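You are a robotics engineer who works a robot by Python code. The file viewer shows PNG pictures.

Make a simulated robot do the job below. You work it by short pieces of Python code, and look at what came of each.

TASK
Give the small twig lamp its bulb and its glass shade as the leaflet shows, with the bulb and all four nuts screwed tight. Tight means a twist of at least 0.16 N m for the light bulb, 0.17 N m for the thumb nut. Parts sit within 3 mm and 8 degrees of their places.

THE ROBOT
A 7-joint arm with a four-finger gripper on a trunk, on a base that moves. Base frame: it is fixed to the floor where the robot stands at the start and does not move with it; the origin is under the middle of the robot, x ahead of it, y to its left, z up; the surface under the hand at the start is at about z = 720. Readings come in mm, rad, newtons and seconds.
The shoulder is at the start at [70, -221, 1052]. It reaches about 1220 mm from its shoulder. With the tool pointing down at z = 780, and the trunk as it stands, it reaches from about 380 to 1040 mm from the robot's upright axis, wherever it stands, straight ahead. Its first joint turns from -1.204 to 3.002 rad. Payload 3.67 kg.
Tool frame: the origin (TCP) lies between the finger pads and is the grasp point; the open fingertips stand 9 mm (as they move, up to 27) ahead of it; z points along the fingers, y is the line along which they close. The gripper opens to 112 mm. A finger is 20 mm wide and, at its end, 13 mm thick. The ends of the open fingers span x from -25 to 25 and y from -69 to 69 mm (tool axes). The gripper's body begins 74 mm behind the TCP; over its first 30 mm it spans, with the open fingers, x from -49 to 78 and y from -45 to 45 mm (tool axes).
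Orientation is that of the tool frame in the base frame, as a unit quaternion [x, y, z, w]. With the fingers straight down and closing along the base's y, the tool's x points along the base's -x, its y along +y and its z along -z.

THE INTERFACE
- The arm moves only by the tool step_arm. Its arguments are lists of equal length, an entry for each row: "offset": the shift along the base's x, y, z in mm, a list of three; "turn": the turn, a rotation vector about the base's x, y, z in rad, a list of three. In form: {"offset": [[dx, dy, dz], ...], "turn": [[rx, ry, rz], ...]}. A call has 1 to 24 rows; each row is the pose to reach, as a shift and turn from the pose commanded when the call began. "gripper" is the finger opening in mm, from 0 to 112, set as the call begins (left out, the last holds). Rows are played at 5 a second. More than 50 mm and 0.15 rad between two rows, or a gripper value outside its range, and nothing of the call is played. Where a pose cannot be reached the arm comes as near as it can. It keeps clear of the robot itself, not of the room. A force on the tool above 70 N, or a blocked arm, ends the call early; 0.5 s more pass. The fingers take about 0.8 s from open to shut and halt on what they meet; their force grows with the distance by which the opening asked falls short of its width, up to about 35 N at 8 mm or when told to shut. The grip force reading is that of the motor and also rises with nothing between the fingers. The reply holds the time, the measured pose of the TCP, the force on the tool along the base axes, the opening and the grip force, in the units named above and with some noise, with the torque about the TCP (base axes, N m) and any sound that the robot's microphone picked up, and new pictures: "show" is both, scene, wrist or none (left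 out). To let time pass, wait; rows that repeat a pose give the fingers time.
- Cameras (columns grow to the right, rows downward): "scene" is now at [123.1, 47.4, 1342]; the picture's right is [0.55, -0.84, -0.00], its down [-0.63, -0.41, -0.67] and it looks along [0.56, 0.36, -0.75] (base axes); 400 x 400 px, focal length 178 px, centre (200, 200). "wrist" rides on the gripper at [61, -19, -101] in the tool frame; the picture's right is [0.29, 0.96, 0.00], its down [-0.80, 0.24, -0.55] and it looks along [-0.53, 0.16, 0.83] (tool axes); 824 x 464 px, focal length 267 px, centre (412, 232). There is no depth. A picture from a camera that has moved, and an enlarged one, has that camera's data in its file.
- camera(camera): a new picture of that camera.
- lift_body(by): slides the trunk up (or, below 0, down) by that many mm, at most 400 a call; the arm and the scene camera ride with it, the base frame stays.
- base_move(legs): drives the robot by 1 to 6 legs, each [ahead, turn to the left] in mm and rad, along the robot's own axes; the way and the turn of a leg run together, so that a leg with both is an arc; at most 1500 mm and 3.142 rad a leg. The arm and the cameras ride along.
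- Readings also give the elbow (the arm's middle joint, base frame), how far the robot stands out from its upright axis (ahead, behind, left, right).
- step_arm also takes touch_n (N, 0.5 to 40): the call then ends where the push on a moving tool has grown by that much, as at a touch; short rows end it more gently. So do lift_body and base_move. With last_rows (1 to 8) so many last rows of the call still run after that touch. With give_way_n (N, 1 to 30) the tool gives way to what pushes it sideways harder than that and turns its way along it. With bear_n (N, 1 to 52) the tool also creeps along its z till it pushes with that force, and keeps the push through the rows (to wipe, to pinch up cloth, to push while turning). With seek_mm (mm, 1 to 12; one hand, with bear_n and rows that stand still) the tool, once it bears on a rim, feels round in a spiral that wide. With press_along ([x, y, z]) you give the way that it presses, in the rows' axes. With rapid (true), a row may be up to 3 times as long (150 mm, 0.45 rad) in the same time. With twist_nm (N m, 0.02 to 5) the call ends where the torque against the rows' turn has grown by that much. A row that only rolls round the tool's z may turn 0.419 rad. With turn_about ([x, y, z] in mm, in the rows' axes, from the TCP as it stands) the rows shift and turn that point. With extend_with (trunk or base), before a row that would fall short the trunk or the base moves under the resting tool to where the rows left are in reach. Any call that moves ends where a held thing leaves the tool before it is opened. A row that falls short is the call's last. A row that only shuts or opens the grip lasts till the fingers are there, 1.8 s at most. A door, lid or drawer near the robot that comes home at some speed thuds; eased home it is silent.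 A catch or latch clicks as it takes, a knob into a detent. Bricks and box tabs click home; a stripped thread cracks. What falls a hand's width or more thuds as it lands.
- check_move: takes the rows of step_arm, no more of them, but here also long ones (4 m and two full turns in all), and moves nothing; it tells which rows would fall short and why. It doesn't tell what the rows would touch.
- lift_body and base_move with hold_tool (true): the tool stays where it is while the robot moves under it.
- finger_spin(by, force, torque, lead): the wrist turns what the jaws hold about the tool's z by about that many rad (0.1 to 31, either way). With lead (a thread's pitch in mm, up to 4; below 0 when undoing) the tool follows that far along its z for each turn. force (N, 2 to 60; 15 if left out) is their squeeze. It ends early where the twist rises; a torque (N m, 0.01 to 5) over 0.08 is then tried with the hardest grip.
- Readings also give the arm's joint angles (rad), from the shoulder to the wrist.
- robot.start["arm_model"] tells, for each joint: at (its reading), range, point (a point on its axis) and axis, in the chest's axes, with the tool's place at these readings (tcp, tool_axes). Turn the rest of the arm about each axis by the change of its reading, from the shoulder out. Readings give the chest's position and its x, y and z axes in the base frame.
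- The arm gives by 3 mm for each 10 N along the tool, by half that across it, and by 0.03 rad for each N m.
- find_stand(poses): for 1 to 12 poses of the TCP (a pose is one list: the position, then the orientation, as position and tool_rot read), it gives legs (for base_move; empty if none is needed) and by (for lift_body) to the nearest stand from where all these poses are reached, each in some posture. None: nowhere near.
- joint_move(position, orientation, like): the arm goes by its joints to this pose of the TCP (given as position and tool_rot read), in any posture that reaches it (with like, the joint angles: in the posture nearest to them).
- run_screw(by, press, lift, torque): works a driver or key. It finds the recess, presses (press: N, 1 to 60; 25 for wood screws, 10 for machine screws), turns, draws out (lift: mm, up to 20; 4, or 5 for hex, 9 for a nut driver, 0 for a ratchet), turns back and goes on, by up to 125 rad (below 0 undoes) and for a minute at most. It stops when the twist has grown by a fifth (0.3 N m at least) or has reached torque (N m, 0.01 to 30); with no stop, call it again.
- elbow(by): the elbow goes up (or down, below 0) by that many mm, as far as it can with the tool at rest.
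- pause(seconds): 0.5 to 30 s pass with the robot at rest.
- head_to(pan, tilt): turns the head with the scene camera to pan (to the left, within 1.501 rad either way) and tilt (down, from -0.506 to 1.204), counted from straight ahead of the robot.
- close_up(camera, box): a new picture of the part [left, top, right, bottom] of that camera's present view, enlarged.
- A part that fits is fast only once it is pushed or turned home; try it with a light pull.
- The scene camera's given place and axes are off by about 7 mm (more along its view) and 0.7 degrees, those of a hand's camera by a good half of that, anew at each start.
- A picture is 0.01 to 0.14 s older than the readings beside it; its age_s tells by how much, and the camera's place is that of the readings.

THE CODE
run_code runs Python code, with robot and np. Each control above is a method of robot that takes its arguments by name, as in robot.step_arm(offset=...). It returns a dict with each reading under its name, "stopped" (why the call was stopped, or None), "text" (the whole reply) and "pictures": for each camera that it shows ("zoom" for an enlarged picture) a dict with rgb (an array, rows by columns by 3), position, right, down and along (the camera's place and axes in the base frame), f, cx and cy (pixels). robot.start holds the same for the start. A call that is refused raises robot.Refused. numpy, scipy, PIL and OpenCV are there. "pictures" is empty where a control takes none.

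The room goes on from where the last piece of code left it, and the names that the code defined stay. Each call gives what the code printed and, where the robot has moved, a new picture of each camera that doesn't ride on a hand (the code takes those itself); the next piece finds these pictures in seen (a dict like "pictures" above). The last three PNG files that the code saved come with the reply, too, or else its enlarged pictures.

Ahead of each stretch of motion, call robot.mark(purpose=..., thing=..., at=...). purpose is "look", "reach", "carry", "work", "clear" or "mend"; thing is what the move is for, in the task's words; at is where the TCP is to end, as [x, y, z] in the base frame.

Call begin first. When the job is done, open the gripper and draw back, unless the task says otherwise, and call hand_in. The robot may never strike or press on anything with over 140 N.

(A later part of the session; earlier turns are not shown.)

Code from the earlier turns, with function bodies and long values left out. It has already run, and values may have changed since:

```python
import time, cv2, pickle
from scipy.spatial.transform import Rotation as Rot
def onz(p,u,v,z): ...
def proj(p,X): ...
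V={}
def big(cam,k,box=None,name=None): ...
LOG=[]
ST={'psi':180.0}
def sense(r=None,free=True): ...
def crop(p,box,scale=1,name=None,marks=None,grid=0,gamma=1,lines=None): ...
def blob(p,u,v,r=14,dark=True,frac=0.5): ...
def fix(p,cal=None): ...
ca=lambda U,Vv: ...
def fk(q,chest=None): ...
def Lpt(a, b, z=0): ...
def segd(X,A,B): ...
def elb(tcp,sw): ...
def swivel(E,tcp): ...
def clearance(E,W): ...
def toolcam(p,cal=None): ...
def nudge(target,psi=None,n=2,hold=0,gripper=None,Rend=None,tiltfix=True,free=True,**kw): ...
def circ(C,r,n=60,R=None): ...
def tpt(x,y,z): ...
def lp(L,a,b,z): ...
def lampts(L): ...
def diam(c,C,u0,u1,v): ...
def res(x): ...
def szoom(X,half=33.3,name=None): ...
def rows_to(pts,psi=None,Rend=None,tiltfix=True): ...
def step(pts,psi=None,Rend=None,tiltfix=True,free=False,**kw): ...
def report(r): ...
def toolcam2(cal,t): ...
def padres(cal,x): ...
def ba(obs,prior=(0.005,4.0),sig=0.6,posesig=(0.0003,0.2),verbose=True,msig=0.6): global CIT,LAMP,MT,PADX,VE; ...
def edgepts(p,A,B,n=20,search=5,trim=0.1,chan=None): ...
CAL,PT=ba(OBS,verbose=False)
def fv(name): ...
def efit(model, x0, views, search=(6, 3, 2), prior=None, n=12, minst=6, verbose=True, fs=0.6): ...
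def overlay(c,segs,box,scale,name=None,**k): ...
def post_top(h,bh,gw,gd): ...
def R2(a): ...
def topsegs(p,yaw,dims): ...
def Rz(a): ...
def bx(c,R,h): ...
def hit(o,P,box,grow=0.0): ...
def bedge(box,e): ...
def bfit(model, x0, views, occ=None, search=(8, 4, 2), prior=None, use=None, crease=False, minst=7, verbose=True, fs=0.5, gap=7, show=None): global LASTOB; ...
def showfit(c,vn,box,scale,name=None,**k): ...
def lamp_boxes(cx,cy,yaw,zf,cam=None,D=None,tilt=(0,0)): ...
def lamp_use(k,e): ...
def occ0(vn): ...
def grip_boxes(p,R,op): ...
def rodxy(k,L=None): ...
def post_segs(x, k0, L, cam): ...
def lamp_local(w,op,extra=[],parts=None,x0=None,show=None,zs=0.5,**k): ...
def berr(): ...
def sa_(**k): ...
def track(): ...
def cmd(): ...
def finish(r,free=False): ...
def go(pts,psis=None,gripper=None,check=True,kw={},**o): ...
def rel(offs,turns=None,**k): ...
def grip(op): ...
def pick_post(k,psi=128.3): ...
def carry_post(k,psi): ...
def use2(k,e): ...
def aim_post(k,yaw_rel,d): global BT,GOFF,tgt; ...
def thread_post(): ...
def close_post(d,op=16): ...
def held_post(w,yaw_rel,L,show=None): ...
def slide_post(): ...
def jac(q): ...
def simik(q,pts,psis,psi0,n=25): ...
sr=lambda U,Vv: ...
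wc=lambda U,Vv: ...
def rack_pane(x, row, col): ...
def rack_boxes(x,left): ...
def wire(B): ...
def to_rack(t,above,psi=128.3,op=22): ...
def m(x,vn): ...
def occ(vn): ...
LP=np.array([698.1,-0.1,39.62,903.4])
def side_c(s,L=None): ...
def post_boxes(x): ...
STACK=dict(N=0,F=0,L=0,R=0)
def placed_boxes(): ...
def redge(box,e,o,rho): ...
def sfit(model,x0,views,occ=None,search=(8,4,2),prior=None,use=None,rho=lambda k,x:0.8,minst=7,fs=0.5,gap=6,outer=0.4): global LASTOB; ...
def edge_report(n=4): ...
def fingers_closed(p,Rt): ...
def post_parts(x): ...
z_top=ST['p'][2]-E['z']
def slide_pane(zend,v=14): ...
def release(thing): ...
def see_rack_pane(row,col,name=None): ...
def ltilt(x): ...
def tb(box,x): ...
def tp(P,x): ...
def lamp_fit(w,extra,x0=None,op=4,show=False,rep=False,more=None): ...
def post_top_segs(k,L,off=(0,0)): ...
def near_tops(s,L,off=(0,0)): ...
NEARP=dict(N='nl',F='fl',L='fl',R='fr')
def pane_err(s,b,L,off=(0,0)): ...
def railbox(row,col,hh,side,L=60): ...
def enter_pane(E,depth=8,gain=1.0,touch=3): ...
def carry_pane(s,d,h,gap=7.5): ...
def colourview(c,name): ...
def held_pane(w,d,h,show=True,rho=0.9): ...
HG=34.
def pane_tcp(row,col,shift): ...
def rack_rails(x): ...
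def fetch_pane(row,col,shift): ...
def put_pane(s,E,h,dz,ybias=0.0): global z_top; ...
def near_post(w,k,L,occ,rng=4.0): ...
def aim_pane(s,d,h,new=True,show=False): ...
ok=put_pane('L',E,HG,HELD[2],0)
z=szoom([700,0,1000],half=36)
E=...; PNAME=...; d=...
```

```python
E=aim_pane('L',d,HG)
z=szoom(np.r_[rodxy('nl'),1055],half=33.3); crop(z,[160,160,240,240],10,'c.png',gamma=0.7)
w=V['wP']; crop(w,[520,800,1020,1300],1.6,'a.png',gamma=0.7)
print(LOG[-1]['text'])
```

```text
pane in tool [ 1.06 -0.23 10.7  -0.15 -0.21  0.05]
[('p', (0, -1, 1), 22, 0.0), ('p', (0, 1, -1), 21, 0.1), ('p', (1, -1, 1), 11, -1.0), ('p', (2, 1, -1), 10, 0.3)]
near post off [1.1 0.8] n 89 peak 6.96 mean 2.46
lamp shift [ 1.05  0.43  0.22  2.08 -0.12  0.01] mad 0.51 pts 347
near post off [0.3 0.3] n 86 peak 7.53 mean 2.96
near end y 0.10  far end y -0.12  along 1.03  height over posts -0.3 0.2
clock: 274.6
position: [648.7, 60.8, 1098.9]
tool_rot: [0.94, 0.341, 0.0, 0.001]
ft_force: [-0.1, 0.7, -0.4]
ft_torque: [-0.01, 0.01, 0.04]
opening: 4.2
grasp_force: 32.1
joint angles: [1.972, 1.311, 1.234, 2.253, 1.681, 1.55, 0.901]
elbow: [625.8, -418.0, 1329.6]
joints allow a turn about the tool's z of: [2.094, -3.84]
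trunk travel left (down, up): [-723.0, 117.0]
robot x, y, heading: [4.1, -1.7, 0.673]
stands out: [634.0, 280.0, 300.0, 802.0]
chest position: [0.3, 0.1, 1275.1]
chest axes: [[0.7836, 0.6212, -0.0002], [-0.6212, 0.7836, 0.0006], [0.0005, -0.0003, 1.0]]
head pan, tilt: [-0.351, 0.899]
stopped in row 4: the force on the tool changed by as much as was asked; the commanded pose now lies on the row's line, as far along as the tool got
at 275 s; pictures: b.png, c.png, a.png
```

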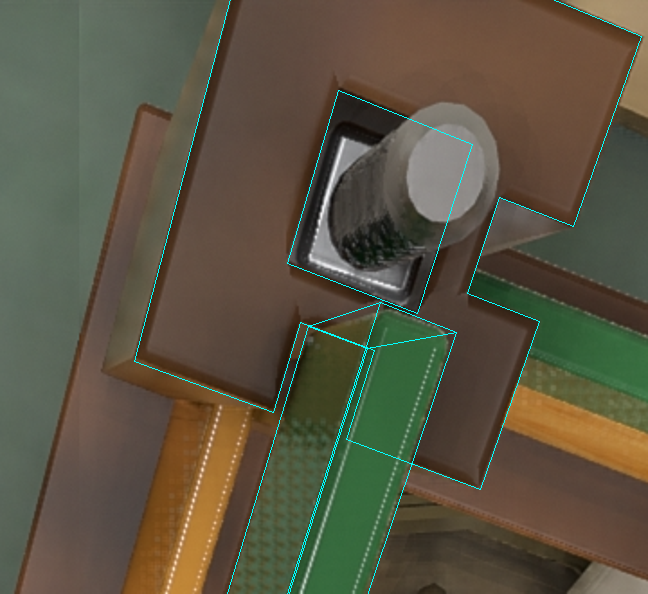

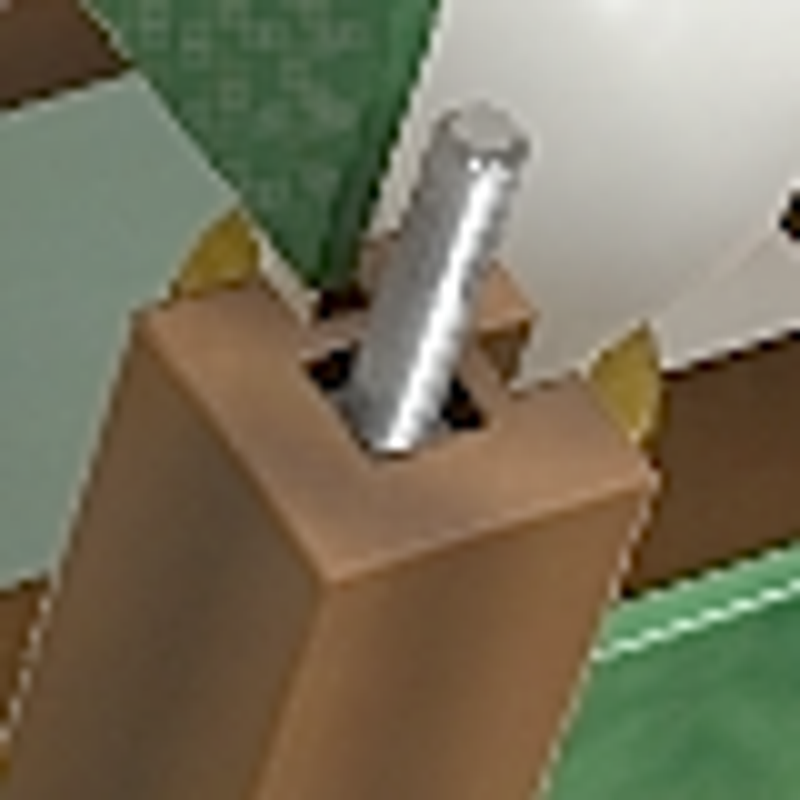

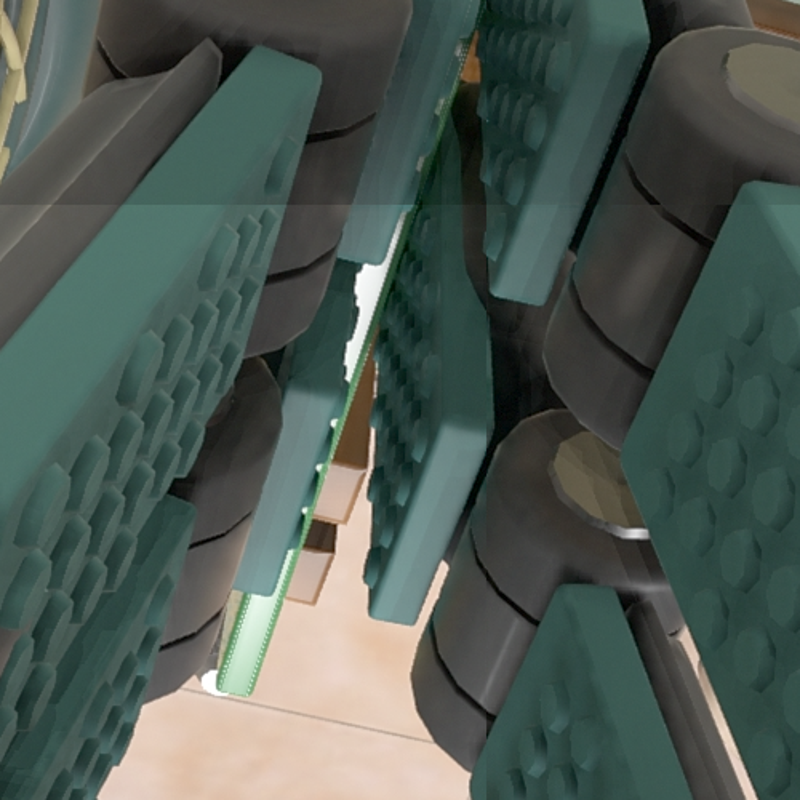

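```python
def ease_in(s,E,h,dz):
    global z_top
    zn=LP[3]+150+0.5+h+dz; z_top=0.5*(ST['p'][2]-E['z'])+0.5*zn; g=ST['p'][2]-z_top; room=150-STACK[s]
    v=-(E['R']@[E['x'],E['y'],0]); rz=E['yaw'] if abs(E['yaw'])>0.002 else 0.0
    fr=[0.25,0.5,0.75,1,1,1,1]; zs=g+np.array([0,0.5,0.9,1.3,3,6,9])
    r=rel([[v[0]*f,v[1]*f,-z] for f,z in zip(fr,zs)],[[0,0,rz*f] for f in fr],touch_n=6)
    print('depth %.1f'%(z_top-ST['p'][2]))
    if r['stopped'] or np.abs(r['ft_force']).max()>4: return False
    r=slide_pane(z_top-room)
    return not r['stopped'] and ST['p'][2]-(z_top-room)<2.5
E['x']=0.85
ok=ease_in('L',E,HG,HELD[2]); print(ok)
z=szoom([700,0,1000],half=36); crop(z,[0,0,400,400],1.4,'a.png')
if ok:
    STACK['L']+=HG; release(PNAME)
    PNAME='red pane'; SEAT=903.4+116
    d=fetch_pane(1,0,0); carry_pane('N',d,HG); E=aim_pane('N',d,HG,show=True)
```

```text
t 276.5 | p [ 648.4    61.41 1089.44] psi 39.81 tilt [ 0.04 -0.09] | rd [648.2, 61.3, 1090.1] F [-0.4, -0.5, -0.1] T [-0.03, -0.02, 0.02] open 4.2 gf 32.5
    q [1.96 1.31 1.22 2.26 1.66 1.54 0.9 ] elbow [ 623. -418. 1325.] 
depth 9.9
t 278.1 | p [ 647.46   60.86 1031.3 ] psi 39.71 tilt [-0.04 -0.09] | rd [648.2, 62.7, 1030.4] F [0.0, 1.8, -1.0] T [0.0, -0.04, -0.03] open 4.2 gf 31.9
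    q [1.9  1.31 1.16 2.26 1.57 1.44 0.91] elbow [ 628. -415. 1316.] 
short of seat by -0.0
True
t 278.6 | p [ 646.47   61.31 1029.84] psi 39.75 tilt [-0.01 -0.16] | rd [649.0, 59.8, 1030.0] F [-0.4, -0.7, -0.7] T [0.03, 0.03, -0.02] open 19.9 gf 0.1
    q [1.9  1.31 1.16 2.26 1.57 1.44 0.91] elbow [ 630. -418. 1314.] ['mean force: [0.04, -0.29, 0.34]']
t 283.9 | p [213.47 498.75 768.11] psi 128.14 tilt [0.03 0.02] | rd [215.4, 498.1, 768.6] F [-0.1, -0.5, 0.3] T [-0.03, -0.02, 0.0] open 19.9 gf 0.1
    q [ 1.46 -0.05  1.09  1.77  1.35  1.14  0.33] elbow [ 562.  231. 1198.] 
pane [-1.26 -0.15  0.22  0.07] score 2.5 top middle in tool [ 0.24  0.14 10.29]
t 284.7 | p [212.88 497.62 768.61] psi 128.20 tilt [ 0.19 -0.09] | rd [216.3, 496.5, 769.5] F [0.4, -1.1, 0.8] T [0.01, 0.02, 0.05] open 4.3 gf 32.7
    q [ 1.46 -0.05  1.09  1.77  1.35  1.14  0.33] elbow [ 560.  233. 1200.] ['mean force: [0.1, -0.17, 0.42]']
t 290.1 | p [ 635.87  -52.31 1104.03] psi 129.64 tilt [-0.1  -0.05] | rd [638.0, -52.3, 1106.0] F [0.2, -0.9, -0.7] T [0.01, 0.02, 0.0] open 4.3 gf 32.4
    q [ 2.01  1.58  1.26  2.35  1.66  1.67 -0.82] elbow [ 543. -518. 1277.] 
pane in tool [ 1.15 -0.13 10.35 -0.6   0.58 -0.14]
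[('p', (0, -1, 1), 22, -0.2), ('p', (0, 1, -1), 27, -0.1), ('p', (1, -1, 1), 11, -0.1), ('p', (2, 1, -1), 9, 0.2)]
near post off [-0.6 -0.6] n 81 peak 5.76 mean 2.46
lamp shift [-0.31 -0.54  0.01 -0.21 -0.02  0.06] mad 0.66 pts 381
near post off [-0.3  0. ] n 81 peak 5.62 mean 3.05
near end y -0.49  far end y -0.11  along 1.03  height over posts 7.1 5.7
at 290 s; pictures: scene, a.png, c.png, b.png
```

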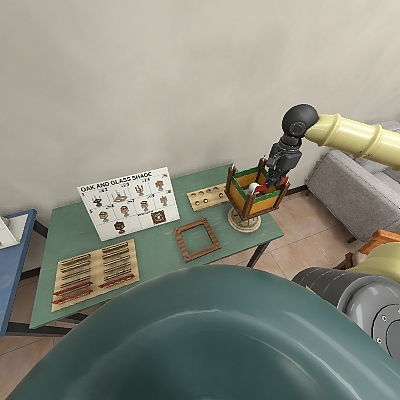

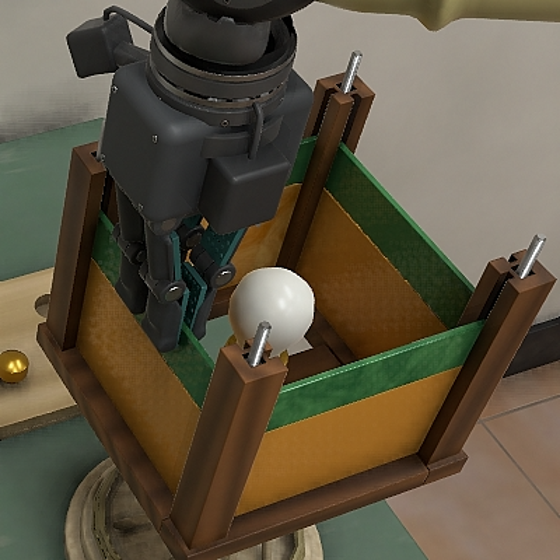

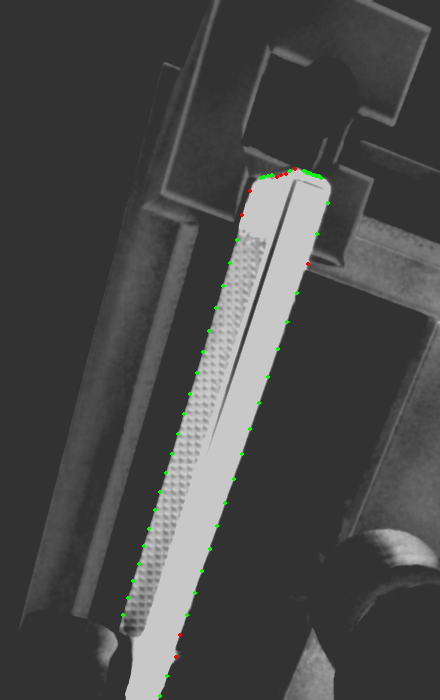

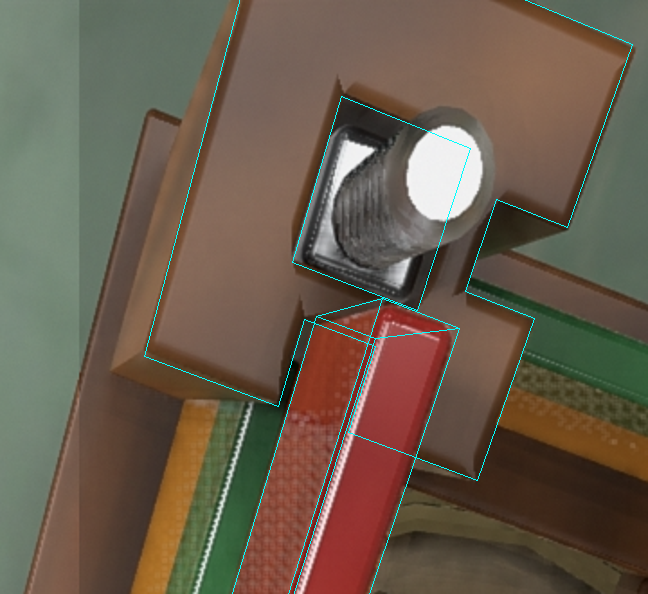

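```python
def enter_pane(E,depth=8,gain=0.85,touch=4.5):
    v=-(E['R']@[E['x'],E['y'],0])*gain; rz=E['yaw']*gain if abs(E['yaw'])>0.002 else 0.0
    D=E['z']+depth; z1=max(0,min(6,E['z']-1.5)); zs=np.r_[z1*0.55,np.linspace(z1,D,int(np.ceil((D-z1)/3))+1)]
    return rel([[v[0],v[1],-z] for z in zs],[[0,0,rz]]*len(zs),touch_n=touch)
ok=put_pane('N',E,HG,HELD[2],0); print(ok)
z=szoom([700,0,1000],half=36); crop(z,[0,0,400,400],1.4,'a.png')
if ok:
    STACK['N']+=HG; release(PNAME)
    d=fetch_pane(0,0,0); carry_pane('F',d,HG); E=aim_pane('F',d,HG)
```

```text
t 291.8 | p [ 636.17  -51.87 1091.6 ] psi 129.64 tilt [-0.04 -0.08] | rd [639.0, -51.5, 1092.0] F [-0.5, -0.1, -0.9] T [-0.02, -0.04, 0.02] open 4.3 gf 32.5
    q [ 1.99  1.59  1.25  2.35  1.64  1.65 -0.83] elbow [ 538. -523. 1275.] 
depth 6.3
t 293.0 | p [ 637.24  -52.04 1063.76] psi 129.69 tilt [-0.13 -0.14] | rd [639.1, -51.5, 1064.2] F [-0.5, 0.6, -0.5] T [0.01, -0.02, 0.01] open 4.3 gf 32.2
    q [ 1.96  1.59  1.21  2.35  1.59  1.6  -0.83] elbow [ 537. -520. 1273.] 
short of seat by -0.2
True
t 293.6 | p [ 637.92  -51.42 1063.67] psi 129.25 tilt [-0.1   0.04] | rd [639.3, -51.1, 1063.7] F [0.0, 0.6, 0.7] T [-0.02, -0.04, -0.02] open 20.1 gf 0.0
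    q [ 1.96  1.59  1.21  2.35  1.59  1.6  -0.82] elbow [ 535. -519. 1273.] ['mean force: [-0.2, 0.27, -0.22]']
t 299.0 | p [186.86 475.27 767.83] psi 128.17 tilt [ 0.13 -0.04] | rd [187.4, 476.4, 769.5] F [0.0, -0.7, -0.1] T [-0.03, 0.01, 0.01] open 20.1 gf 0.2
    q [ 1.46 -0.07  1.08  1.83  1.32  1.14  0.42] elbow [ 550.  241. 1201.] 
pane [ 0.05 -0.16  0.3   0.1 ] score 3.5 top middle in tool [0.9  1.56 9.94]
t 299.7 | p [188.93 476.25 769.56] psi 128.16 tilt [ 0.11 -0.1 ] | rd [189.8, 476.5, 768.6] F [-0.2, 0.0, 0.2] T [0.0, -0.02, -0.01] open 4.2 gf 31.9
    q [ 1.46 -0.07  1.08  1.83  1.32  1.14  0.41] elbow [ 552.  241. 1204.] ['mean force: [0.21, -0.25, 0.12]']
t 305.0 | p [ 758.99   51.39 1104.06] psi 129.76 tilt [-0.07 -0.05] | rd [760.7, 51.4, 1104.9] F [-0.3, 0.2, -1.3] T [-0.01, -0.03, 0.01] open 4.2 gf 32.7
    q [ 1.94  1.3   1.26  2.01  1.68  1.57 -0.89] elbow [ 629. -410. 1328.] 
pane in tool [ 1.18 -0.13  9.79 -0.53  0.05 -0.11]
[('p', (0, -1, 1), 22, -0.1), ('p', (0, 1, -1), 27, 0.0), ('p', (1, -1, 1), 11, -0.0), ('p', (2, 1, -1), 10, 0.1)]
near post off [0.5 0.4] n 90 peak 8.45 mean 2.62
lamp shift [ 0.6   0.69  0.03 -0.23 -0.14 -0.06] mad 0.42 pts 286
near post off [ 0.1 -0.1] n 91 peak 8.15 mean 3.21
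near end y -1.34  far end y -0.78  along 1.97  height over posts 7.4 6.9
at 305 s; pictures: scene, a.png, c.png, b.png
```

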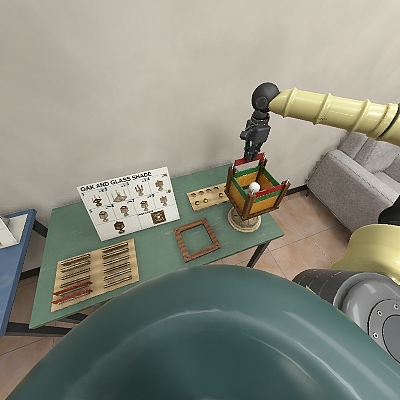

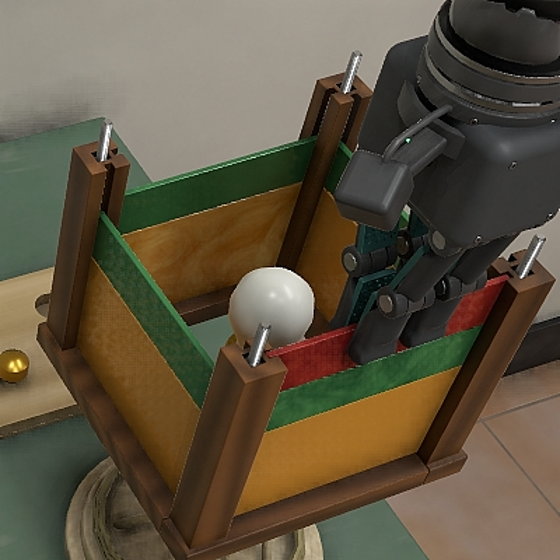

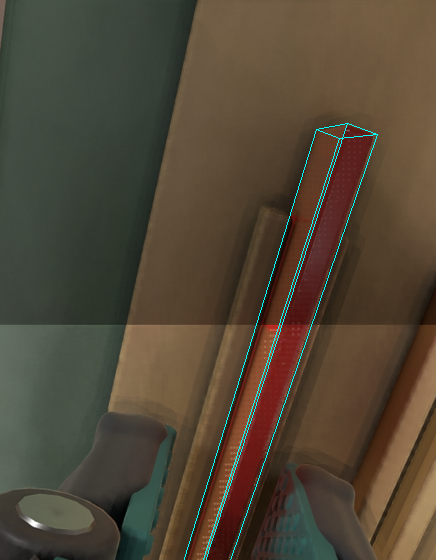

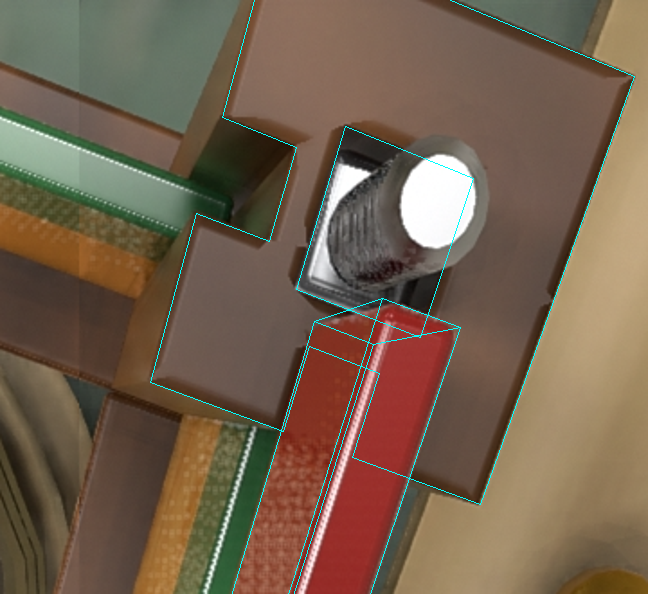

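```python
ok=put_pane('F',E,HG,HELD[2],0); print(ok)
z=szoom([700,0,1000],half=36); crop(z,[0,0,400,400],1.4,'a.png')
if ok:
    STACK['F']+=HG; release(PNAME)
    d=fetch_pane(1,1,0); carry_pane('R',d,HG); E=aim_pane('R',d,HG)
```

```text
t 306.6 | p [ 762.17   50.05 1090.49] psi 129.78 tilt [-0.09  0.03] | rd [762.9, 50.7, 1090.7] F [0.4, 0.6, -0.4] T [0.01, -0.01, -0.02] open 4.2 gf 32.5
    q [ 1.92  1.3   1.24  2.01  1.66  1.54 -0.9 ] elbow [ 628. -412. 1324.] 
depth 6.8
t 308.0 | p [ 760.42   49.76 1062.9 ] psi 129.71 tilt [-0.09  0.02] | rd [763.9, 49.3, 1063.3] F [0.0, -0.6, -0.3] T [0.01, -0.01, 0.01] open 4.2 gf 32.2
    q [ 1.9   1.3   1.22  2.01  1.63  1.5  -0.9 ] elbow [ 628. -412. 1314.] 
short of seat by -0.4
True
t 308.7 | p [ 761.71   50.06 1063.03] psi 129.27 tilt [-0.06  0.01] | rd [764.0, 49.0, 1063.2] F [-1.0, 0.1, 0.9] T [0.01, 0.03, 0.02] open 19.9 gf 0.2
    q [ 1.9   1.3   1.22  2.01  1.63  1.5  -0.89] elbow [ 628. -412. 1314.] ['mean force: [0.06, -0.15, -0.36]']
t 316.1 | p [102.99 639.8  768.7 ] psi 128.24 tilt [-0.1 -0. ] | rd [105.2, 639.1, 769.5] F [1.1, 0.1, -0.2] T [0.01, -0.03, -0.01] open 19.9 gf 0.2
    q [ 1.37 -0.36  1.16  1.35  1.46  1.2   0.2 ] elbow [ 425.  325. 1171.] 
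pane [-1.44 -0.88  0.16  0.09] score 3.5 top middle in tool [ 1.25 -1.24 10.94]
t 317.3 | p [103.44 638.9  768.96] psi 128.14 tilt [-0.15 -0.  ] | rd [105.0, 637.8, 769.5] F [-0.4, -0.1, 0.8] T [0.0, 0.04, 0.0] open 4.1 gf 32.8
    q [ 1.37 -0.36  1.16  1.36  1.46  1.2   0.21] elbow [ 423.  325. 1170.] ['mean force: [-0.31, -0.38, 0.84]']
t 324.9 | p [ 753.34  -60.88 1105.27] psi 39.74 tilt [-0.12 -0.33] | rd [752.4, -61.9, 1105.7] F [0.1, 0.7, -0.6] T [-0.03, 0.01, 0.01] open 4.1 gf 33.2
    q [1.97 1.52 1.27 2.09 1.64 1.66 0.55] elbow [ 562. -496. 1286.] 
pane in tool [ 0.99 -0.08 10.76 -0.23 -0.   -0.03]
[('p', (0, -1, 1), 19, -0.1), ('p', (0, 1, -1), 27, -0.2), ('p', (1, -1, 1), 11, -0.0), ('p', (2, 1, -1), 10, 0.2)]
near post off [3.  0.2] n 107 peak 7.38 mean 2.69
lamp shift [ 2.98  0.09  0.06  1.2  -0.07  0.15] mad 0.33 pts 260
near post off [-0.1  0. ] n 96 peak 7.96 mean 3.31
near end y 0.35  far end y 0.57  along 2.17  height over posts 5.8 6.2
at 325 s; pictures: scene, a.png, c.png, b.png
```

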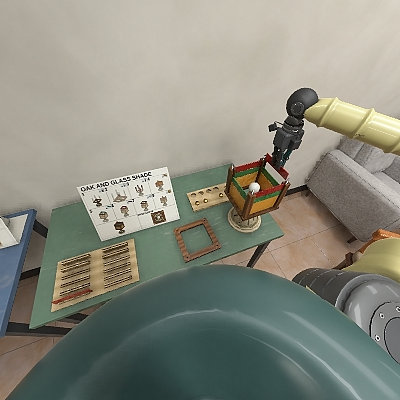

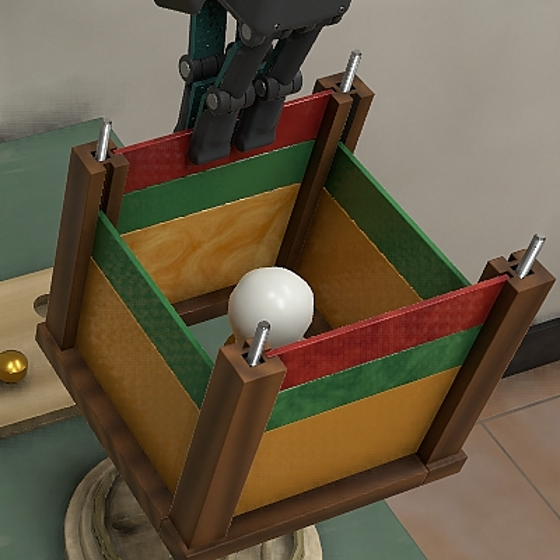

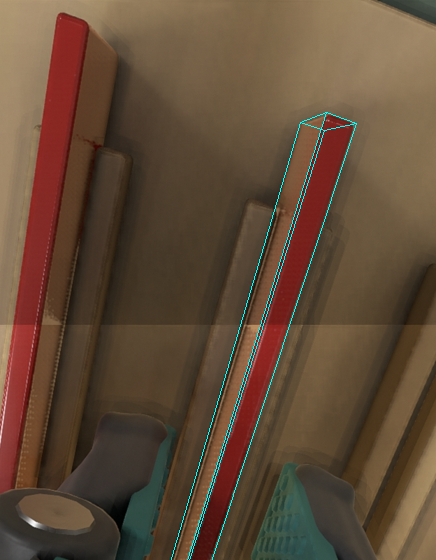

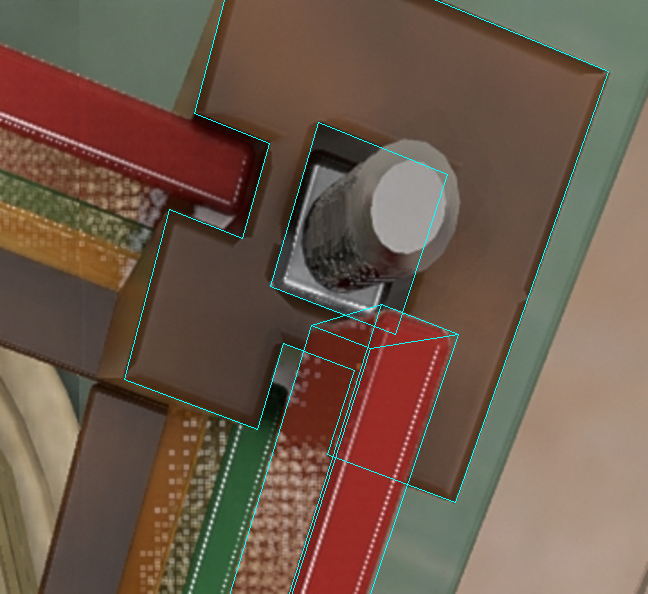

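```python
ok=put_pane('R',E,HG,HELD[2],0); print(ok)
z=szoom([700,0,1000],half=36); crop(z,[0,0,400,400],1.4,'a.png')
if ok:
    STACK['R']+=HG; release(PNAME)
    d=fetch_pane(0,1,0); carry_pane('L',d,HG); E=aim_pane('L',d,HG)
```

```text
t 326.4 | p [ 751.47  -62.04 1090.8 ] psi 39.65 tilt [-0.17 -0.23] | rd [750.2, -62.4, 1093.2] F [0.1, 0.5, 0.0] T [0.03, -0.02, 0.01] open 4.1 gf 32.3
    q [1.96 1.53 1.25 2.1  1.62 1.63 0.55] elbow [ 557. -500. 1286.] 
depth 8.2
t 327.6 | p [ 750.58  -62.58 1066.84] psi 39.61 tilt [-0.26 -0.32] | rd [750.1, -63.0, 1065.7] F [-1.0, 0.7, -0.1] T [0.03, 0.01, -0.04] open 4.1 gf 32.5
    q [1.94 1.53 1.22 2.1  1.59 1.59 0.54] elbow [ 557. -502. 1282.] 
short of seat by 1.9
True
t 328.3 | p [ 750.33  -62.12 1066.63] psi 39.61 tilt [-0.29 -0.28] | rd [749.8, -62.5, 1065.5] F [0.1, -0.4, -0.1] T [-0.03, 0.02, 0.02] open 19.9 gf 0.2
    q [1.94 1.53 1.22 2.1  1.59 1.59 0.55] elbow [ 560. -504. 1283.] ['mean force: [0.29, 0.0, -0.31]']
t 335.2 | p [ 73.67 616.16 768.25] psi 128.18 tilt [-0.26  0.01] | rd [75.9, 616.3, 767.2] F [0.3, 0.4, 0.2] T [0.04, 0.0, 0.0] open 19.9 gf 0.0
    q [ 1.35 -0.36  1.17  1.42  1.41  1.22  0.28] elbow [ 418.  322. 1156.] 
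pane [-0.77 -0.23  0.32  0.15] score 3.5 top middle in tool [ 0.95  3.08 10.32]
t 335.9 | p [ 76.16 618.71 766.83] psi 128.11 tilt [-0.24  0.07] | rd [77.0, 617.5, 768.7] F [-0.2, -0.5, -0.3] T [-0.03, 0.01, 0.01] open 3.9 gf 32.9
    q [ 1.35 -0.36  1.17  1.41  1.41  1.22  0.27] elbow [ 420.  324. 1157.] ['mean force: [0.11, 0.12, 0.06]']
t 341.4 | p [ 647.94   61.8  1103.02] psi 39.59 tilt [0.35 0.17] | rd [649.1, 61.3, 1105.5] F [-0.9, -0.1, -1.2] T [-0.05, -0.01, -0.01] open 3.9 gf 31.9
    q [1.82 1.32 1.41 2.26 1.66 1.59 0.91] elbow [ 626. -418. 1309.] 
pane in tool [ 0.7   0.15  9.71 -0.07 -0.22 -0.01]
[('p', (0, -1, 1), 21, 0.0), ('p', (0, 1, -1), 28, 0.0), ('p', (1, -1, 1), 11, 0.0), ('p', (2, 1, -1), 10, -0.1)]
near post off [0.9 0.4] n 92 peak 7.43 mean 2.59
lamp shift [ 0.92  0.48 -0.05  0.35 -0.21  0.08] mad 0.57 pts 258
near post off [0. 0.] n 89 peak 7.45 mean 3.02
near end y 0.35  far end y 0.43  along 0.58  height over posts 6.2 5.3
at 341 s; pictures: scene, a.png, c.png, b.png
```

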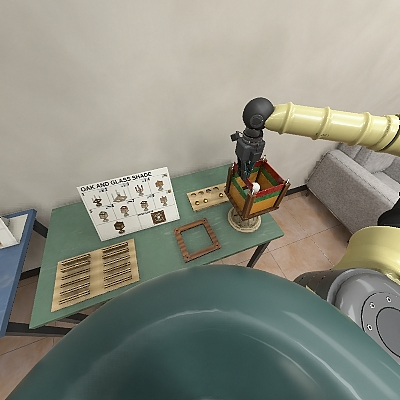

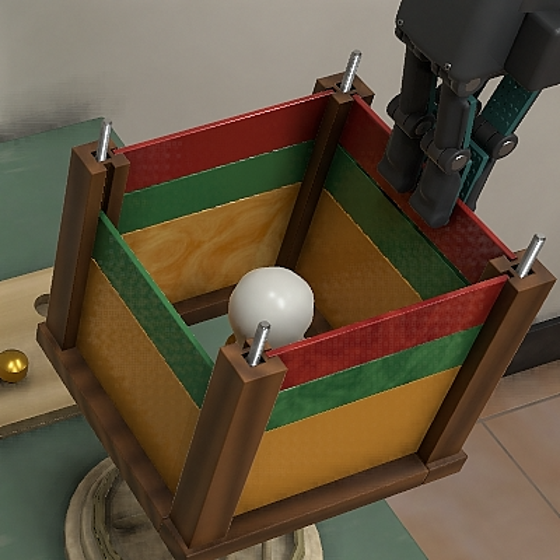

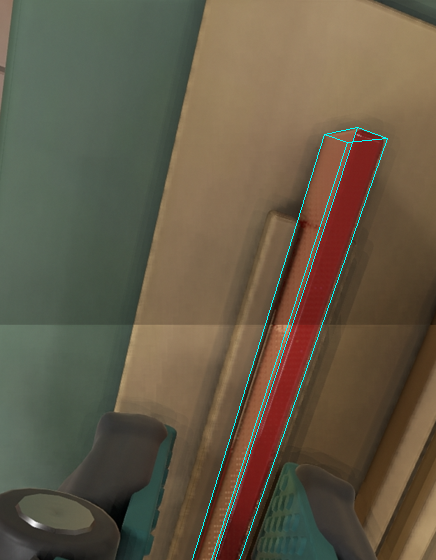

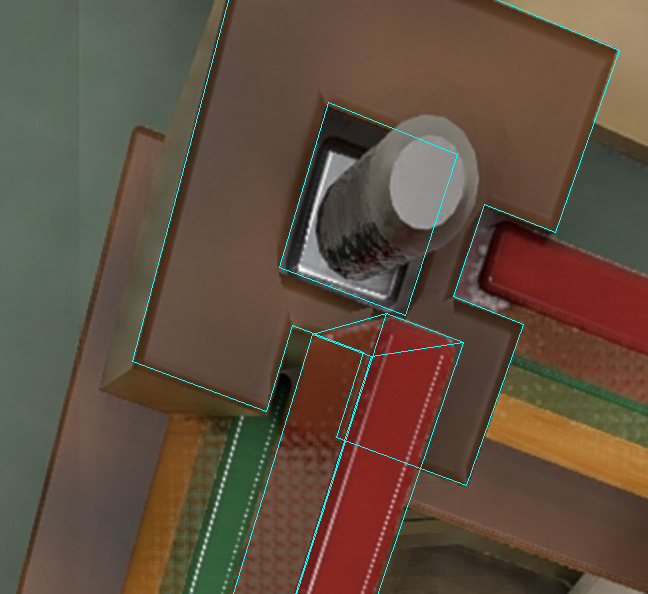

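```python
ok=put_pane('L',E,HG,HELD[2],0); print(ok)
z=szoom([700,0,1000],half=36); crop(z,[0,0,400,400],1.8,'a.png')
def boxdist(P,top=1085):
    q=(P-[LP[0],LP[1],(888+top)/2])@Rz(LP[2]); return np.linalg.norm(np.maximum(np.abs(q)-[96,96,(top-888)/2],0),axis=-1)
def armclear(P,top=1085):
    t=np.linspace(0,1,30)[:,None]
    fore=boxdist(P[5]+t*(P[3]-P[5]),top)-np.interp(t[:,0],[0,0.1,0.15,0.6,1],[50,48,38,48,60])
    up=boxdist(P[3]+t*(P[1]-P[3]),top)-60
    return min(fore.min(),up.min())
FH={k:PT[k] for k in ('fh_nl','fh_nr','fh_fr','fh_fl')}; FC=np.mean(list(FH.values()),0); v=(FH['fh_fr']-FH['fh_nr']+FH['fh_fl']-FH['fh_nl']); FY=np.degrees(np.arctan2(v[1],v[0])); print(FC,FY)
c=fix(V['wK4']); print([np.round(onz(c,*blob(V['wK4'],U/0.7,Vv/0.7,16),730.9)[:2],1) for U,Vv in ((143,389),(349,442),(373,225),(132,152))])
FG=FC+Rz(FY)@[0,82,0]; print(FG)
p=ST['p']; o=simik(ST['r']['joint angles'],[[p[0],p[1],1125],[FG[0],FG[1],1080],[FG[0],FG[1],750]],[40,41,41],40,10); print(o[-1][0],o[-1][1][3],[round(armclear(P)) for q,P in o[10::3]])
```

```text
t 343.0 | p [ 647.04   62.31 1090.63] psi 39.76 tilt [0.32 0.3 ] | rd [647.0, 61.4, 1090.1] F [-0.6, -0.3, -0.7] T [-0.01, 0.01, 0.0] open 3.9 gf 31.9
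    q [1.81 1.32 1.39 2.26 1.64 1.57 0.91] elbow [ 627. -420. 1306.] 
depth 6.8
t 344.4 | p [ 648.54   62.57 1062.08] psi 39.68 tilt [0.3  0.35] | rd [649.3, 60.5, 1063.1] F [0.2, -0.2, 0.1] T [0.0, -0.02, -0.01] open 3.9 gf 32.3
    q [1.78 1.32 1.36 2.26 1.6  1.53 0.91] elbow [ 627. -420. 1300.] 
short of seat by -1.4
True
[496.05 213.52 730.9 ] 41.48688853417877
[array([384.2, 221.1]), array([490.3, 101.2]), array([610.1, 207.3]), array([503.9, 327. ])]
[441.73 274.94 730.9 ]
[1.36 0.62 1.12 2.1  1.11 1.18 1.56] [ 701.08  -79.88 1167.68] [206, 202, 200, 198, 125, 52, -16]
at 344 s; pictures: scene, a.png
```

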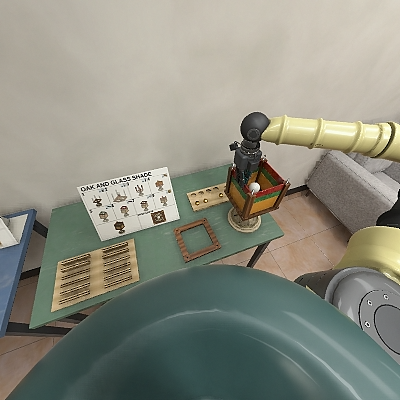

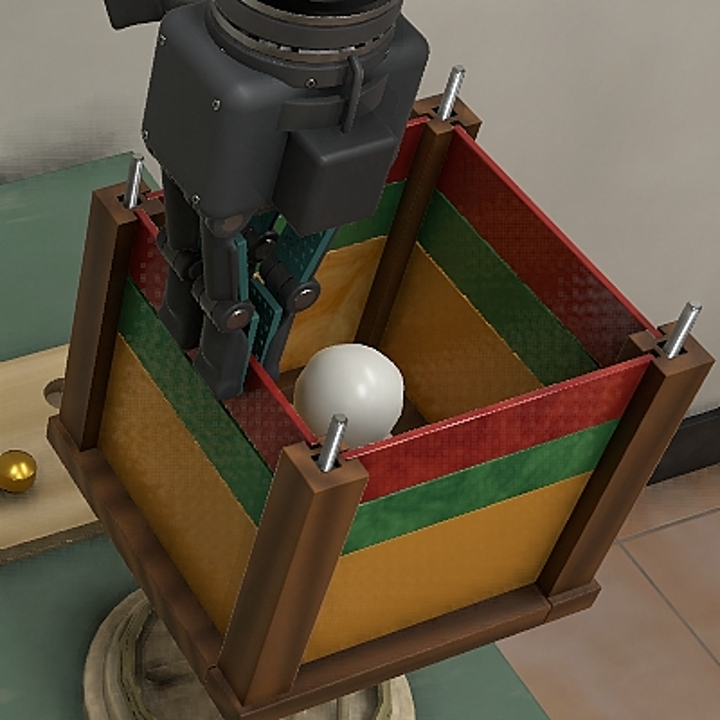

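```python
STACK['L']+=HG
P_,R_=fk(ST['r']['joint angles']); W_=P_[5]; u=(P_[3]-W_)/np.linalg.norm(P_[3]-W_)
z=szoom(W_+u*110,half=60); segs=[]
for s_ in range(0,320,40):
    C=W_+u*s_; n=np.cross(u,C-z['position']); n/=np.linalg.norm(n); segs.append((C-n*40,C+n*40))
overlay(z,segs+[(W_,W_+u*300)],[0,80,400,320],2.6,'a.png')
c=fix(V['wF']); crop(V['w1'],[560,830,680,930],6,'b.png',gamma=0.7)
```

```text
at 344 s; pictures: a.png, b.png
```

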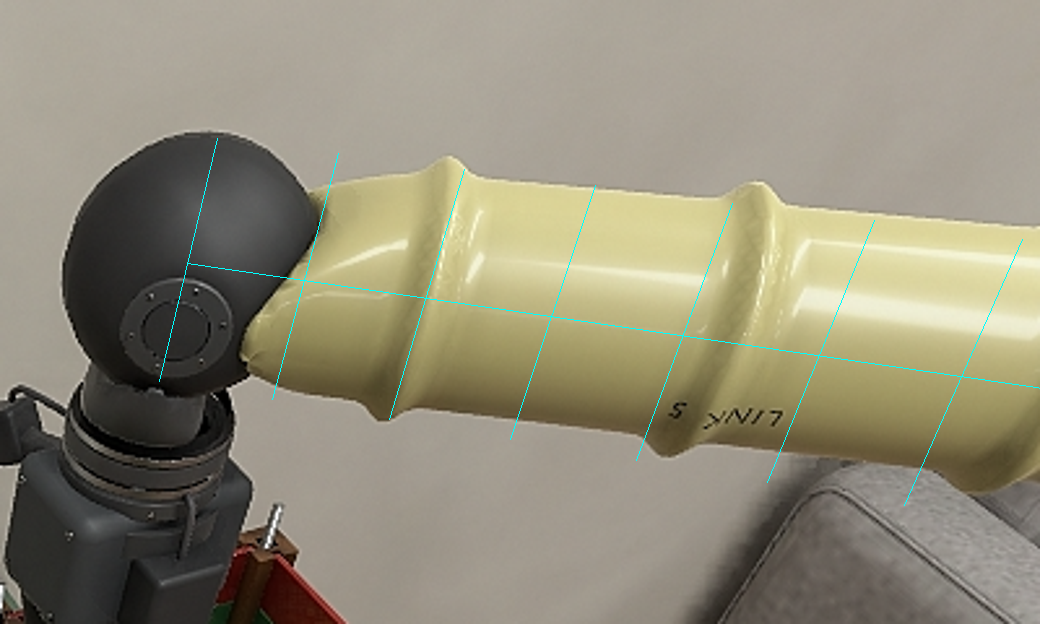

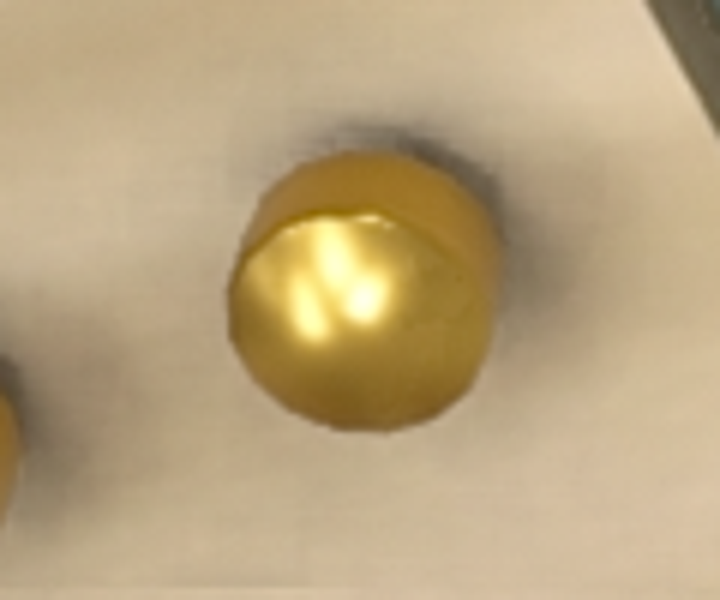

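```python
def lampdist(P,frame=True):
    q=(P-[LP[0],LP[1],0])@Rz(LP[2]); top=1064 if frame else 1054
    d=np.linalg.norm(np.maximum(np.abs(q-[0,0,(888+top)/2])-[96,96,(top-888)/2],0),axis=-1)
    for a in(-80,80):
        for b in(-80,80): d=np.minimum(d,np.linalg.norm(q-[a,b,1075],axis=-1)-16)
    return d
def armclear(P,frame=True):
    t=np.linspace(0,1,50)[:,None]
    fore=lampdist(P[5]+t*(P[3]-P[5]),frame)-np.interp(t[:,0]*481,[0,30,60,200,260,481],[44,44,42,42,47,60])
    up=lampdist(P[3]+t*(P[1]-P[3]),frame)-65
    return min(fore.min(),up.min())
def swiv(P):
    S_=P[1]; u=(P[5]-S_)/np.linalg.norm(P[5]-S_); up=np.array([0,0,1.])-u*u[2]; up/=np.linalg.norm(up); rt=np.cross(u,up)
    return np.degrees(np.arctan2((P[3]-S_)@rt,(P[3]-S_)@up))
def setsw(q,sw):
    q=np.array(q,float); P0,R0=fk(q)
    for it in range(80):
        J,P,R=jac(q); e=np.r_[(P0[-1]-P[-1])/1000,Rot.from_matrix(R0@R.T).as_rotvec()]; n=np.linalg.svd(J)[2][-1]
        g=(swiv(fk(q+1e-3*n)[0])-swiv(P))/1e-3; ds=sw-swiv(P)
        q=q+np.linalg.pinv(J)@e+n*np.clip(ds/g,-0.12,0.12)
        if abs(ds)<0.2 and np.abs(e).max()<1e-4: break
    return q
NUT={k:PT[k][:2].copy() for k in('n1','n2','n3','n4')}
q0=np.array(ST['r']['joint angles']); ch=list(ST['r']['chest position'])
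for lift in (0,100):
    ST['r']['chest position']=[ch[0],ch[1],ch[2]+lift]
    qs=simik(q0,[[648,62,1125]],[40],40,8)[-1][0]
    for sw in (45,30,15,0):
        q=setsw(qs,sw); print('lift',lift,'sw',sw,'q',q,'elbow',fk(q)[0][3].round())
        o=simik(q,[[FG[0],FG[1],1080],[FG[0],FG[1],750]],[41,41],40,6); print('     frame: q',o[-1][0],'sw %.0f clear %.0f'%(swiv(o[-1][1]),min(armclear(P,False) for _,P in o)))
        for k in ('n2','n3','n4'):
            o=simik(q,[[*NUT[k],1110],[*NUT[k],770]],[80,80],40,6); print('    ',k,'q',o[-1][0],'sw %.0f clear %.0f'%(swiv(o[-1][1]),min(armclear(P) for _,P in o)))
ST['r']['chest position']=ch
```

```text
lift 0 sw 45 q [2.82 0.77 0.13 2.25 2.08 0.93 0.67] elbow [ 536. -318. 1620.]
     frame: q [ 2.03 -0.62 -0.04  2.1   1.99 -0.33  1.63] sw -20 clear 219
     n2 q [1.89 0.5  0.42 1.71 1.86 0.58 0.16] sw 35 clear -0
     n3 q [ 1.89  0.65  0.4   1.65  1.9   0.61 -0.05] sw 36 clear -8
     n4 q [ 1.9   0.73  0.38  1.63  1.91  0.63 -0.16] sw 37 clear -18
lift 0 sw 30 q [ 2.84  0.55 -0.01  2.25  2.31  0.73  0.47] elbow [ 492. -239. 1688.]
     frame: q [ 2.02 -0.41  0.09  2.1   2.43 -0.14  1.08] sw -6 clear 219
     n2 q [1.93 0.38 0.29 1.71 2.05 0.46 0.06] sw 25 clear 15
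     n3 q [ 1.93  0.55  0.28  1.65  2.06  0.51 -0.13] sw 28 clear -2
     n4 q [ 1.94  0.64  0.26  1.63  2.06  0.54 -0.23] sw 29 clear -11
lift 0 sw 15 q [ 2.82  0.32 -0.13  2.25  2.65  0.58  0.16] elbow [ 445. -145. 1731.]
     frame: q [ 2.02 -0.35  0.13  2.1   2.9  -0.11  0.56] sw -2 clear 219
     n2 q [ 1.97  0.24  0.14  1.71  2.39  0.34 -0.18] sw 14 clear 29
     n3 q [ 1.96  0.42  0.13  1.65  2.36  0.4  -0.33] sw 17 clear 6
     n4 q [ 1.97  0.51  0.12  1.63  2.34  0.43 -0.41] sw 19 clear -4
lift 0 sw 0 q [ 2.78  0.1  -0.25  2.25  3.14  0.52 -0.3 ] elbow [ 400.  -43. 1745.]
     frame: q [ 2.01 -0.29  0.17  2.1   3.44 -0.11 -0.01] sw 2 clear 219
     n2 q [ 1.98  0.11  0.02  1.71  2.92  0.27 -0.6 ] sw 4 clear 41
     n3 q [ 1.97  0.27 -0.02  1.65  2.86  0.32 -0.71] sw 5 clear 8
     n4 q [ 1.98  0.36 -0.04  1.63  2.82  0.34 -0.78] sw 6 clear 3
lift 100 sw 45 q [2.61 0.82 0.16 2.26 1.85 0.82 0.82] elbow [ 594. -295. 1665.]
     frame: q [1.7  0.08 0.4  1.95 1.07 0.47 2.05] sw 32 clear 177
     n2 q [1.69 0.48 0.48 1.58 1.77 0.54 0.19] sw 36 clear 6
     n3 q [ 1.69  0.62  0.47  1.52  1.84  0.56 -0.03] sw 36 clear -2
     n4 q [ 1.69  0.7   0.46  1.49  1.87  0.56 -0.15] sw 36 clear -11
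lift 100 sw 30 q [2.64 0.6  0.01 2.26 2.05 0.6  0.68] elbow [ 562. -210. 1734.]
     frame: q [ 1.8  -0.6  -0.12  1.95  2.21 -0.31  1.43] sw -19 clear 219
     n2 q [1.73 0.4  0.36 1.58 1.9  0.45 0.14] sw 28 clear 17
     n3 q [ 1.73  0.56  0.37  1.52  1.95  0.49 -0.08] sw 30 clear 3
     n4 q [ 1.72  0.64  0.37  1.49  1.98  0.5  -0.2 ] sw 30 clear -7
lift 100 sw 15 q [ 2.63  0.37 -0.11  2.26  2.42  0.4   0.37] elbow [ 524. -113. 1778.]
     frame: q [ 1.81 -0.42  0.02  1.95  2.69 -0.18  0.82] sw -6 clear 219
     n2 q [ 1.77  0.28  0.21  1.58  2.19  0.32 -0.03] sw 18 clear 30
     n3 q [ 1.76  0.45  0.23  1.52  2.19  0.38 -0.21] sw 21 clear 9
     n4 q [ 1.76  0.55  0.24  1.49  2.19  0.41 -0.32] sw 22 clear -1
lift 100 sw 0 q [ 2.59  0.14 -0.23  2.26  3.14  0.31 -0.3 ] elbow [ 481.   -9. 1792.]
     frame: q [ 1.8  -0.3   0.11  1.95  3.41 -0.17  0.  ] sw 3 clear 219
     n2 q [ 1.79  0.11  0.03  1.58  2.9   0.22 -0.59] sw 3 clear 44
     n3 q [ 1.78  0.28  0.02  1.52  2.85  0.27 -0.71] sw 5 clear 13
     n4 q [ 1.78  0.37  0.02  1.49  2.82  0.29 -0.77] sw 6 clear 8
at 344 s; pictures: none, as the robot has not moved
```

```python
E2=np.array([np.cos(np.radians(38.4)),np.sin(np.radians(38.4))])
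def chain(lift,sw,adv,sw2=None,verbose=True):
    ST['r']['chest position']=[ch[0],ch[1],ch[2]+lift]
    q=setsw(simik(q0,[[648,62,1125]],[40],40,8)[-1][0],sw); psi=40
    def leg(name,pts,ps,frame=True):
        nonlocal q,psi
        o=simik(q,pts,ps,psi,7); q=o[-1][0]; psi=ps[-1]; Q=np.array([a for a,_ in o])
        print('  %-6s'%name,'q',q,'sw %.0f'%swiv(o[-1][1]),'clear %.0f'%min(armclear(P,frame) for _,P in o),'q1max %.2f q2min %.2f q4max %.2f q5max %.2f q6min %.2f'%(Q[:,0].max(),Q[:,1].min(),Q[:,3].max(),Q[:,4].max(),Q[:,5].min()))
    leg('frame',[[FG[0],FG[1],1080],[FG[0],FG[1],750]],[41,41],False)
    leg('place',[[FG[0],FG[1],1130],[647,63,1130],[647,63,1080]],[41,40,40],False)
    for k,st in(('n1','nl'),('n2','nr'),('n3','fl'),('n4','fr')):
        if k=='n3':
            if adv:
                p=fk(q)[0][-1]; ST['r']['chest position']=[ch[0]+adv*E2[0],ch[1]+adv*E2[1],ch[2]+lift]; q=simik(q,[p],[psi],psi,6)[-1][0]
            if sw2 is not None: q=setsw(q,sw2)
        p=fk(q)[0][-1]
        leg(k,[[p[0],p[1],1135],[*NUT[k],1125],[*NUT[k],770]],[psi,128,128])
        leg(st,[[*NUT[k],1135],[*rodxy(st),1135],[*rodxy(st),1100]],[128,128,128])
    ST['r']['chest position']=ch
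for a in ((110,45,70),(110,30,70)): print(a); chain(*a)
```

```text
(110, 45, 70)
  frame  q [1.67 0.11 0.42 1.93 1.07 0.5  2.02] sw 34 clear 171 q1max 2.53 q2min 0.11 q4max 2.33 q5max 1.81 q6min 0.48
  place  q [2.5  0.77 0.14 2.25 1.76 0.7  0.89] sw 40 clear 180 q1max 2.61 q2min 0.11 q4max 2.33 q5max 1.95 q6min 0.44
  n1     q [ 1.64  0.45  0.56  1.57  1.69  0.59 -0.54] sw 40 clear 32 q1max 2.62 q2min 0.45 q4max 2.26 q5max 1.95 q6min 0.59
  nl     q [ 2.61  1.14  0.2   2.42  1.55  1.05 -0.54] sw 62 clear 56 q1max 2.70 q2min 0.48 q4max 2.43 q5max 1.96 q6min 0.63
  n2     q [ 1.65  0.52  0.55  1.56  1.7   0.59 -0.63] sw 40 clear 0 q1max 2.70 q2min 0.52 q4max 2.43 q5max 1.94 q6min 0.59
  nr     q [ 4.1   1.45 -1.15  2.25  1.51  1.38 -0.99] sw 81 clear 25 q1max 4.14 q2min 0.55 q4max 2.27 q5max 1.95 q6min 0.63
  n3     q [ 3.89  2.16 -1.25  1.68  1.08  1.25 -0.86] sw 92 clear -43 q1max 4.22 q2min 1.28 q4max 2.38 q5max 1.57 q6min 1.25
  fl     q [ 4.14  1.87 -1.07  2.23  1.41  1.63 -0.65] sw 97 clear -31 q1max 4.23 q2min 1.87 q4max 2.24 q5max 1.47 q6min 1.31
  n4     q [ 3.87  2.09 -1.23  1.65  1.13  1.2  -0.95] sw 89 clear -42 q1max 4.20 q2min 1.87 q4max 2.24 q5max 1.47 q6min 1.20
  fr     q [ 4.1   1.64 -1.06  2.08  1.48  1.5  -1.  ] sw 88 clear -35 q1max 4.21 q2min 1.63 q4max 2.08 q5max 1.52 q6min 1.27
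(110, 30, 70)
  frame  q [ 1.77 -0.62 -0.15  1.93  2.2  -0.32  1.45] sw -20 clear 219 q1max 2.57 q2min -0.62 q4max 2.33 q5max 2.20 q6min -0.32
  place  q [2.51 0.68 0.07 2.25 1.83 0.6  0.85] sw 34 clear 180 q1max 2.62 q2min -0.59 q4max 2.33 q5max 2.14 q6min -0.30
  n1     q [ 1.65  0.43  0.53  1.57  1.72  0.57 -0.55] sw 39 clear 35 q1max 2.63 q2min 0.43 q4max 2.26 q5max 1.97 q6min 0.57
  nl     q [ 2.63  1.08  0.16  2.42  1.57  0.99 -0.54] sw 58 clear 59 q1max 2.73 q2min 0.46 q4max 2.43 q5max 1.98 q6min 0.61
  n2     q [ 1.66  0.51  0.52  1.56  1.72  0.57 -0.63] sw 38 clear 3 q1max 2.73 q2min 0.51 q4max 2.43 q5max 1.96 q6min 0.57
  nr     q [ 3.47  1.36 -0.6   2.25  1.56  1.24 -0.98] sw 72 clear 27 q1max 3.50 q2min 0.54 q4max 2.26 q5max 1.97 q6min 0.61
  n3     q [ 3.51  2.32 -0.68  1.68  0.87  1.5  -1.04] sw 115 clear -53 q1max 3.83 q2min 1.12 q4max 2.38 q5max 1.66 q6min 1.05
  fl     q [ 3.62  2.1  -0.42  2.23  1.26  1.95 -0.73] sw 117 clear -52 q1max 3.84 q2min 2.10 q4max 2.24 q5max 1.32 q6min 1.57
  n4     q [ 3.47  2.27 -0.61  1.65  0.9   1.47 -1.12] sw 113 clear -48 q1max 3.77 q2min 2.10 q4max 2.24 q5max 1.32 q6min 1.47
  fr     q [ 3.34  1.8  -0.19  2.08  1.38  1.7  -1.02] sw 101 clear -47 q1max 3.78 q2min 1.79 q4max 2.08 q5max 1.42 q6min 1.54
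at 344 s; pictures: none, as the robot has not moved
```

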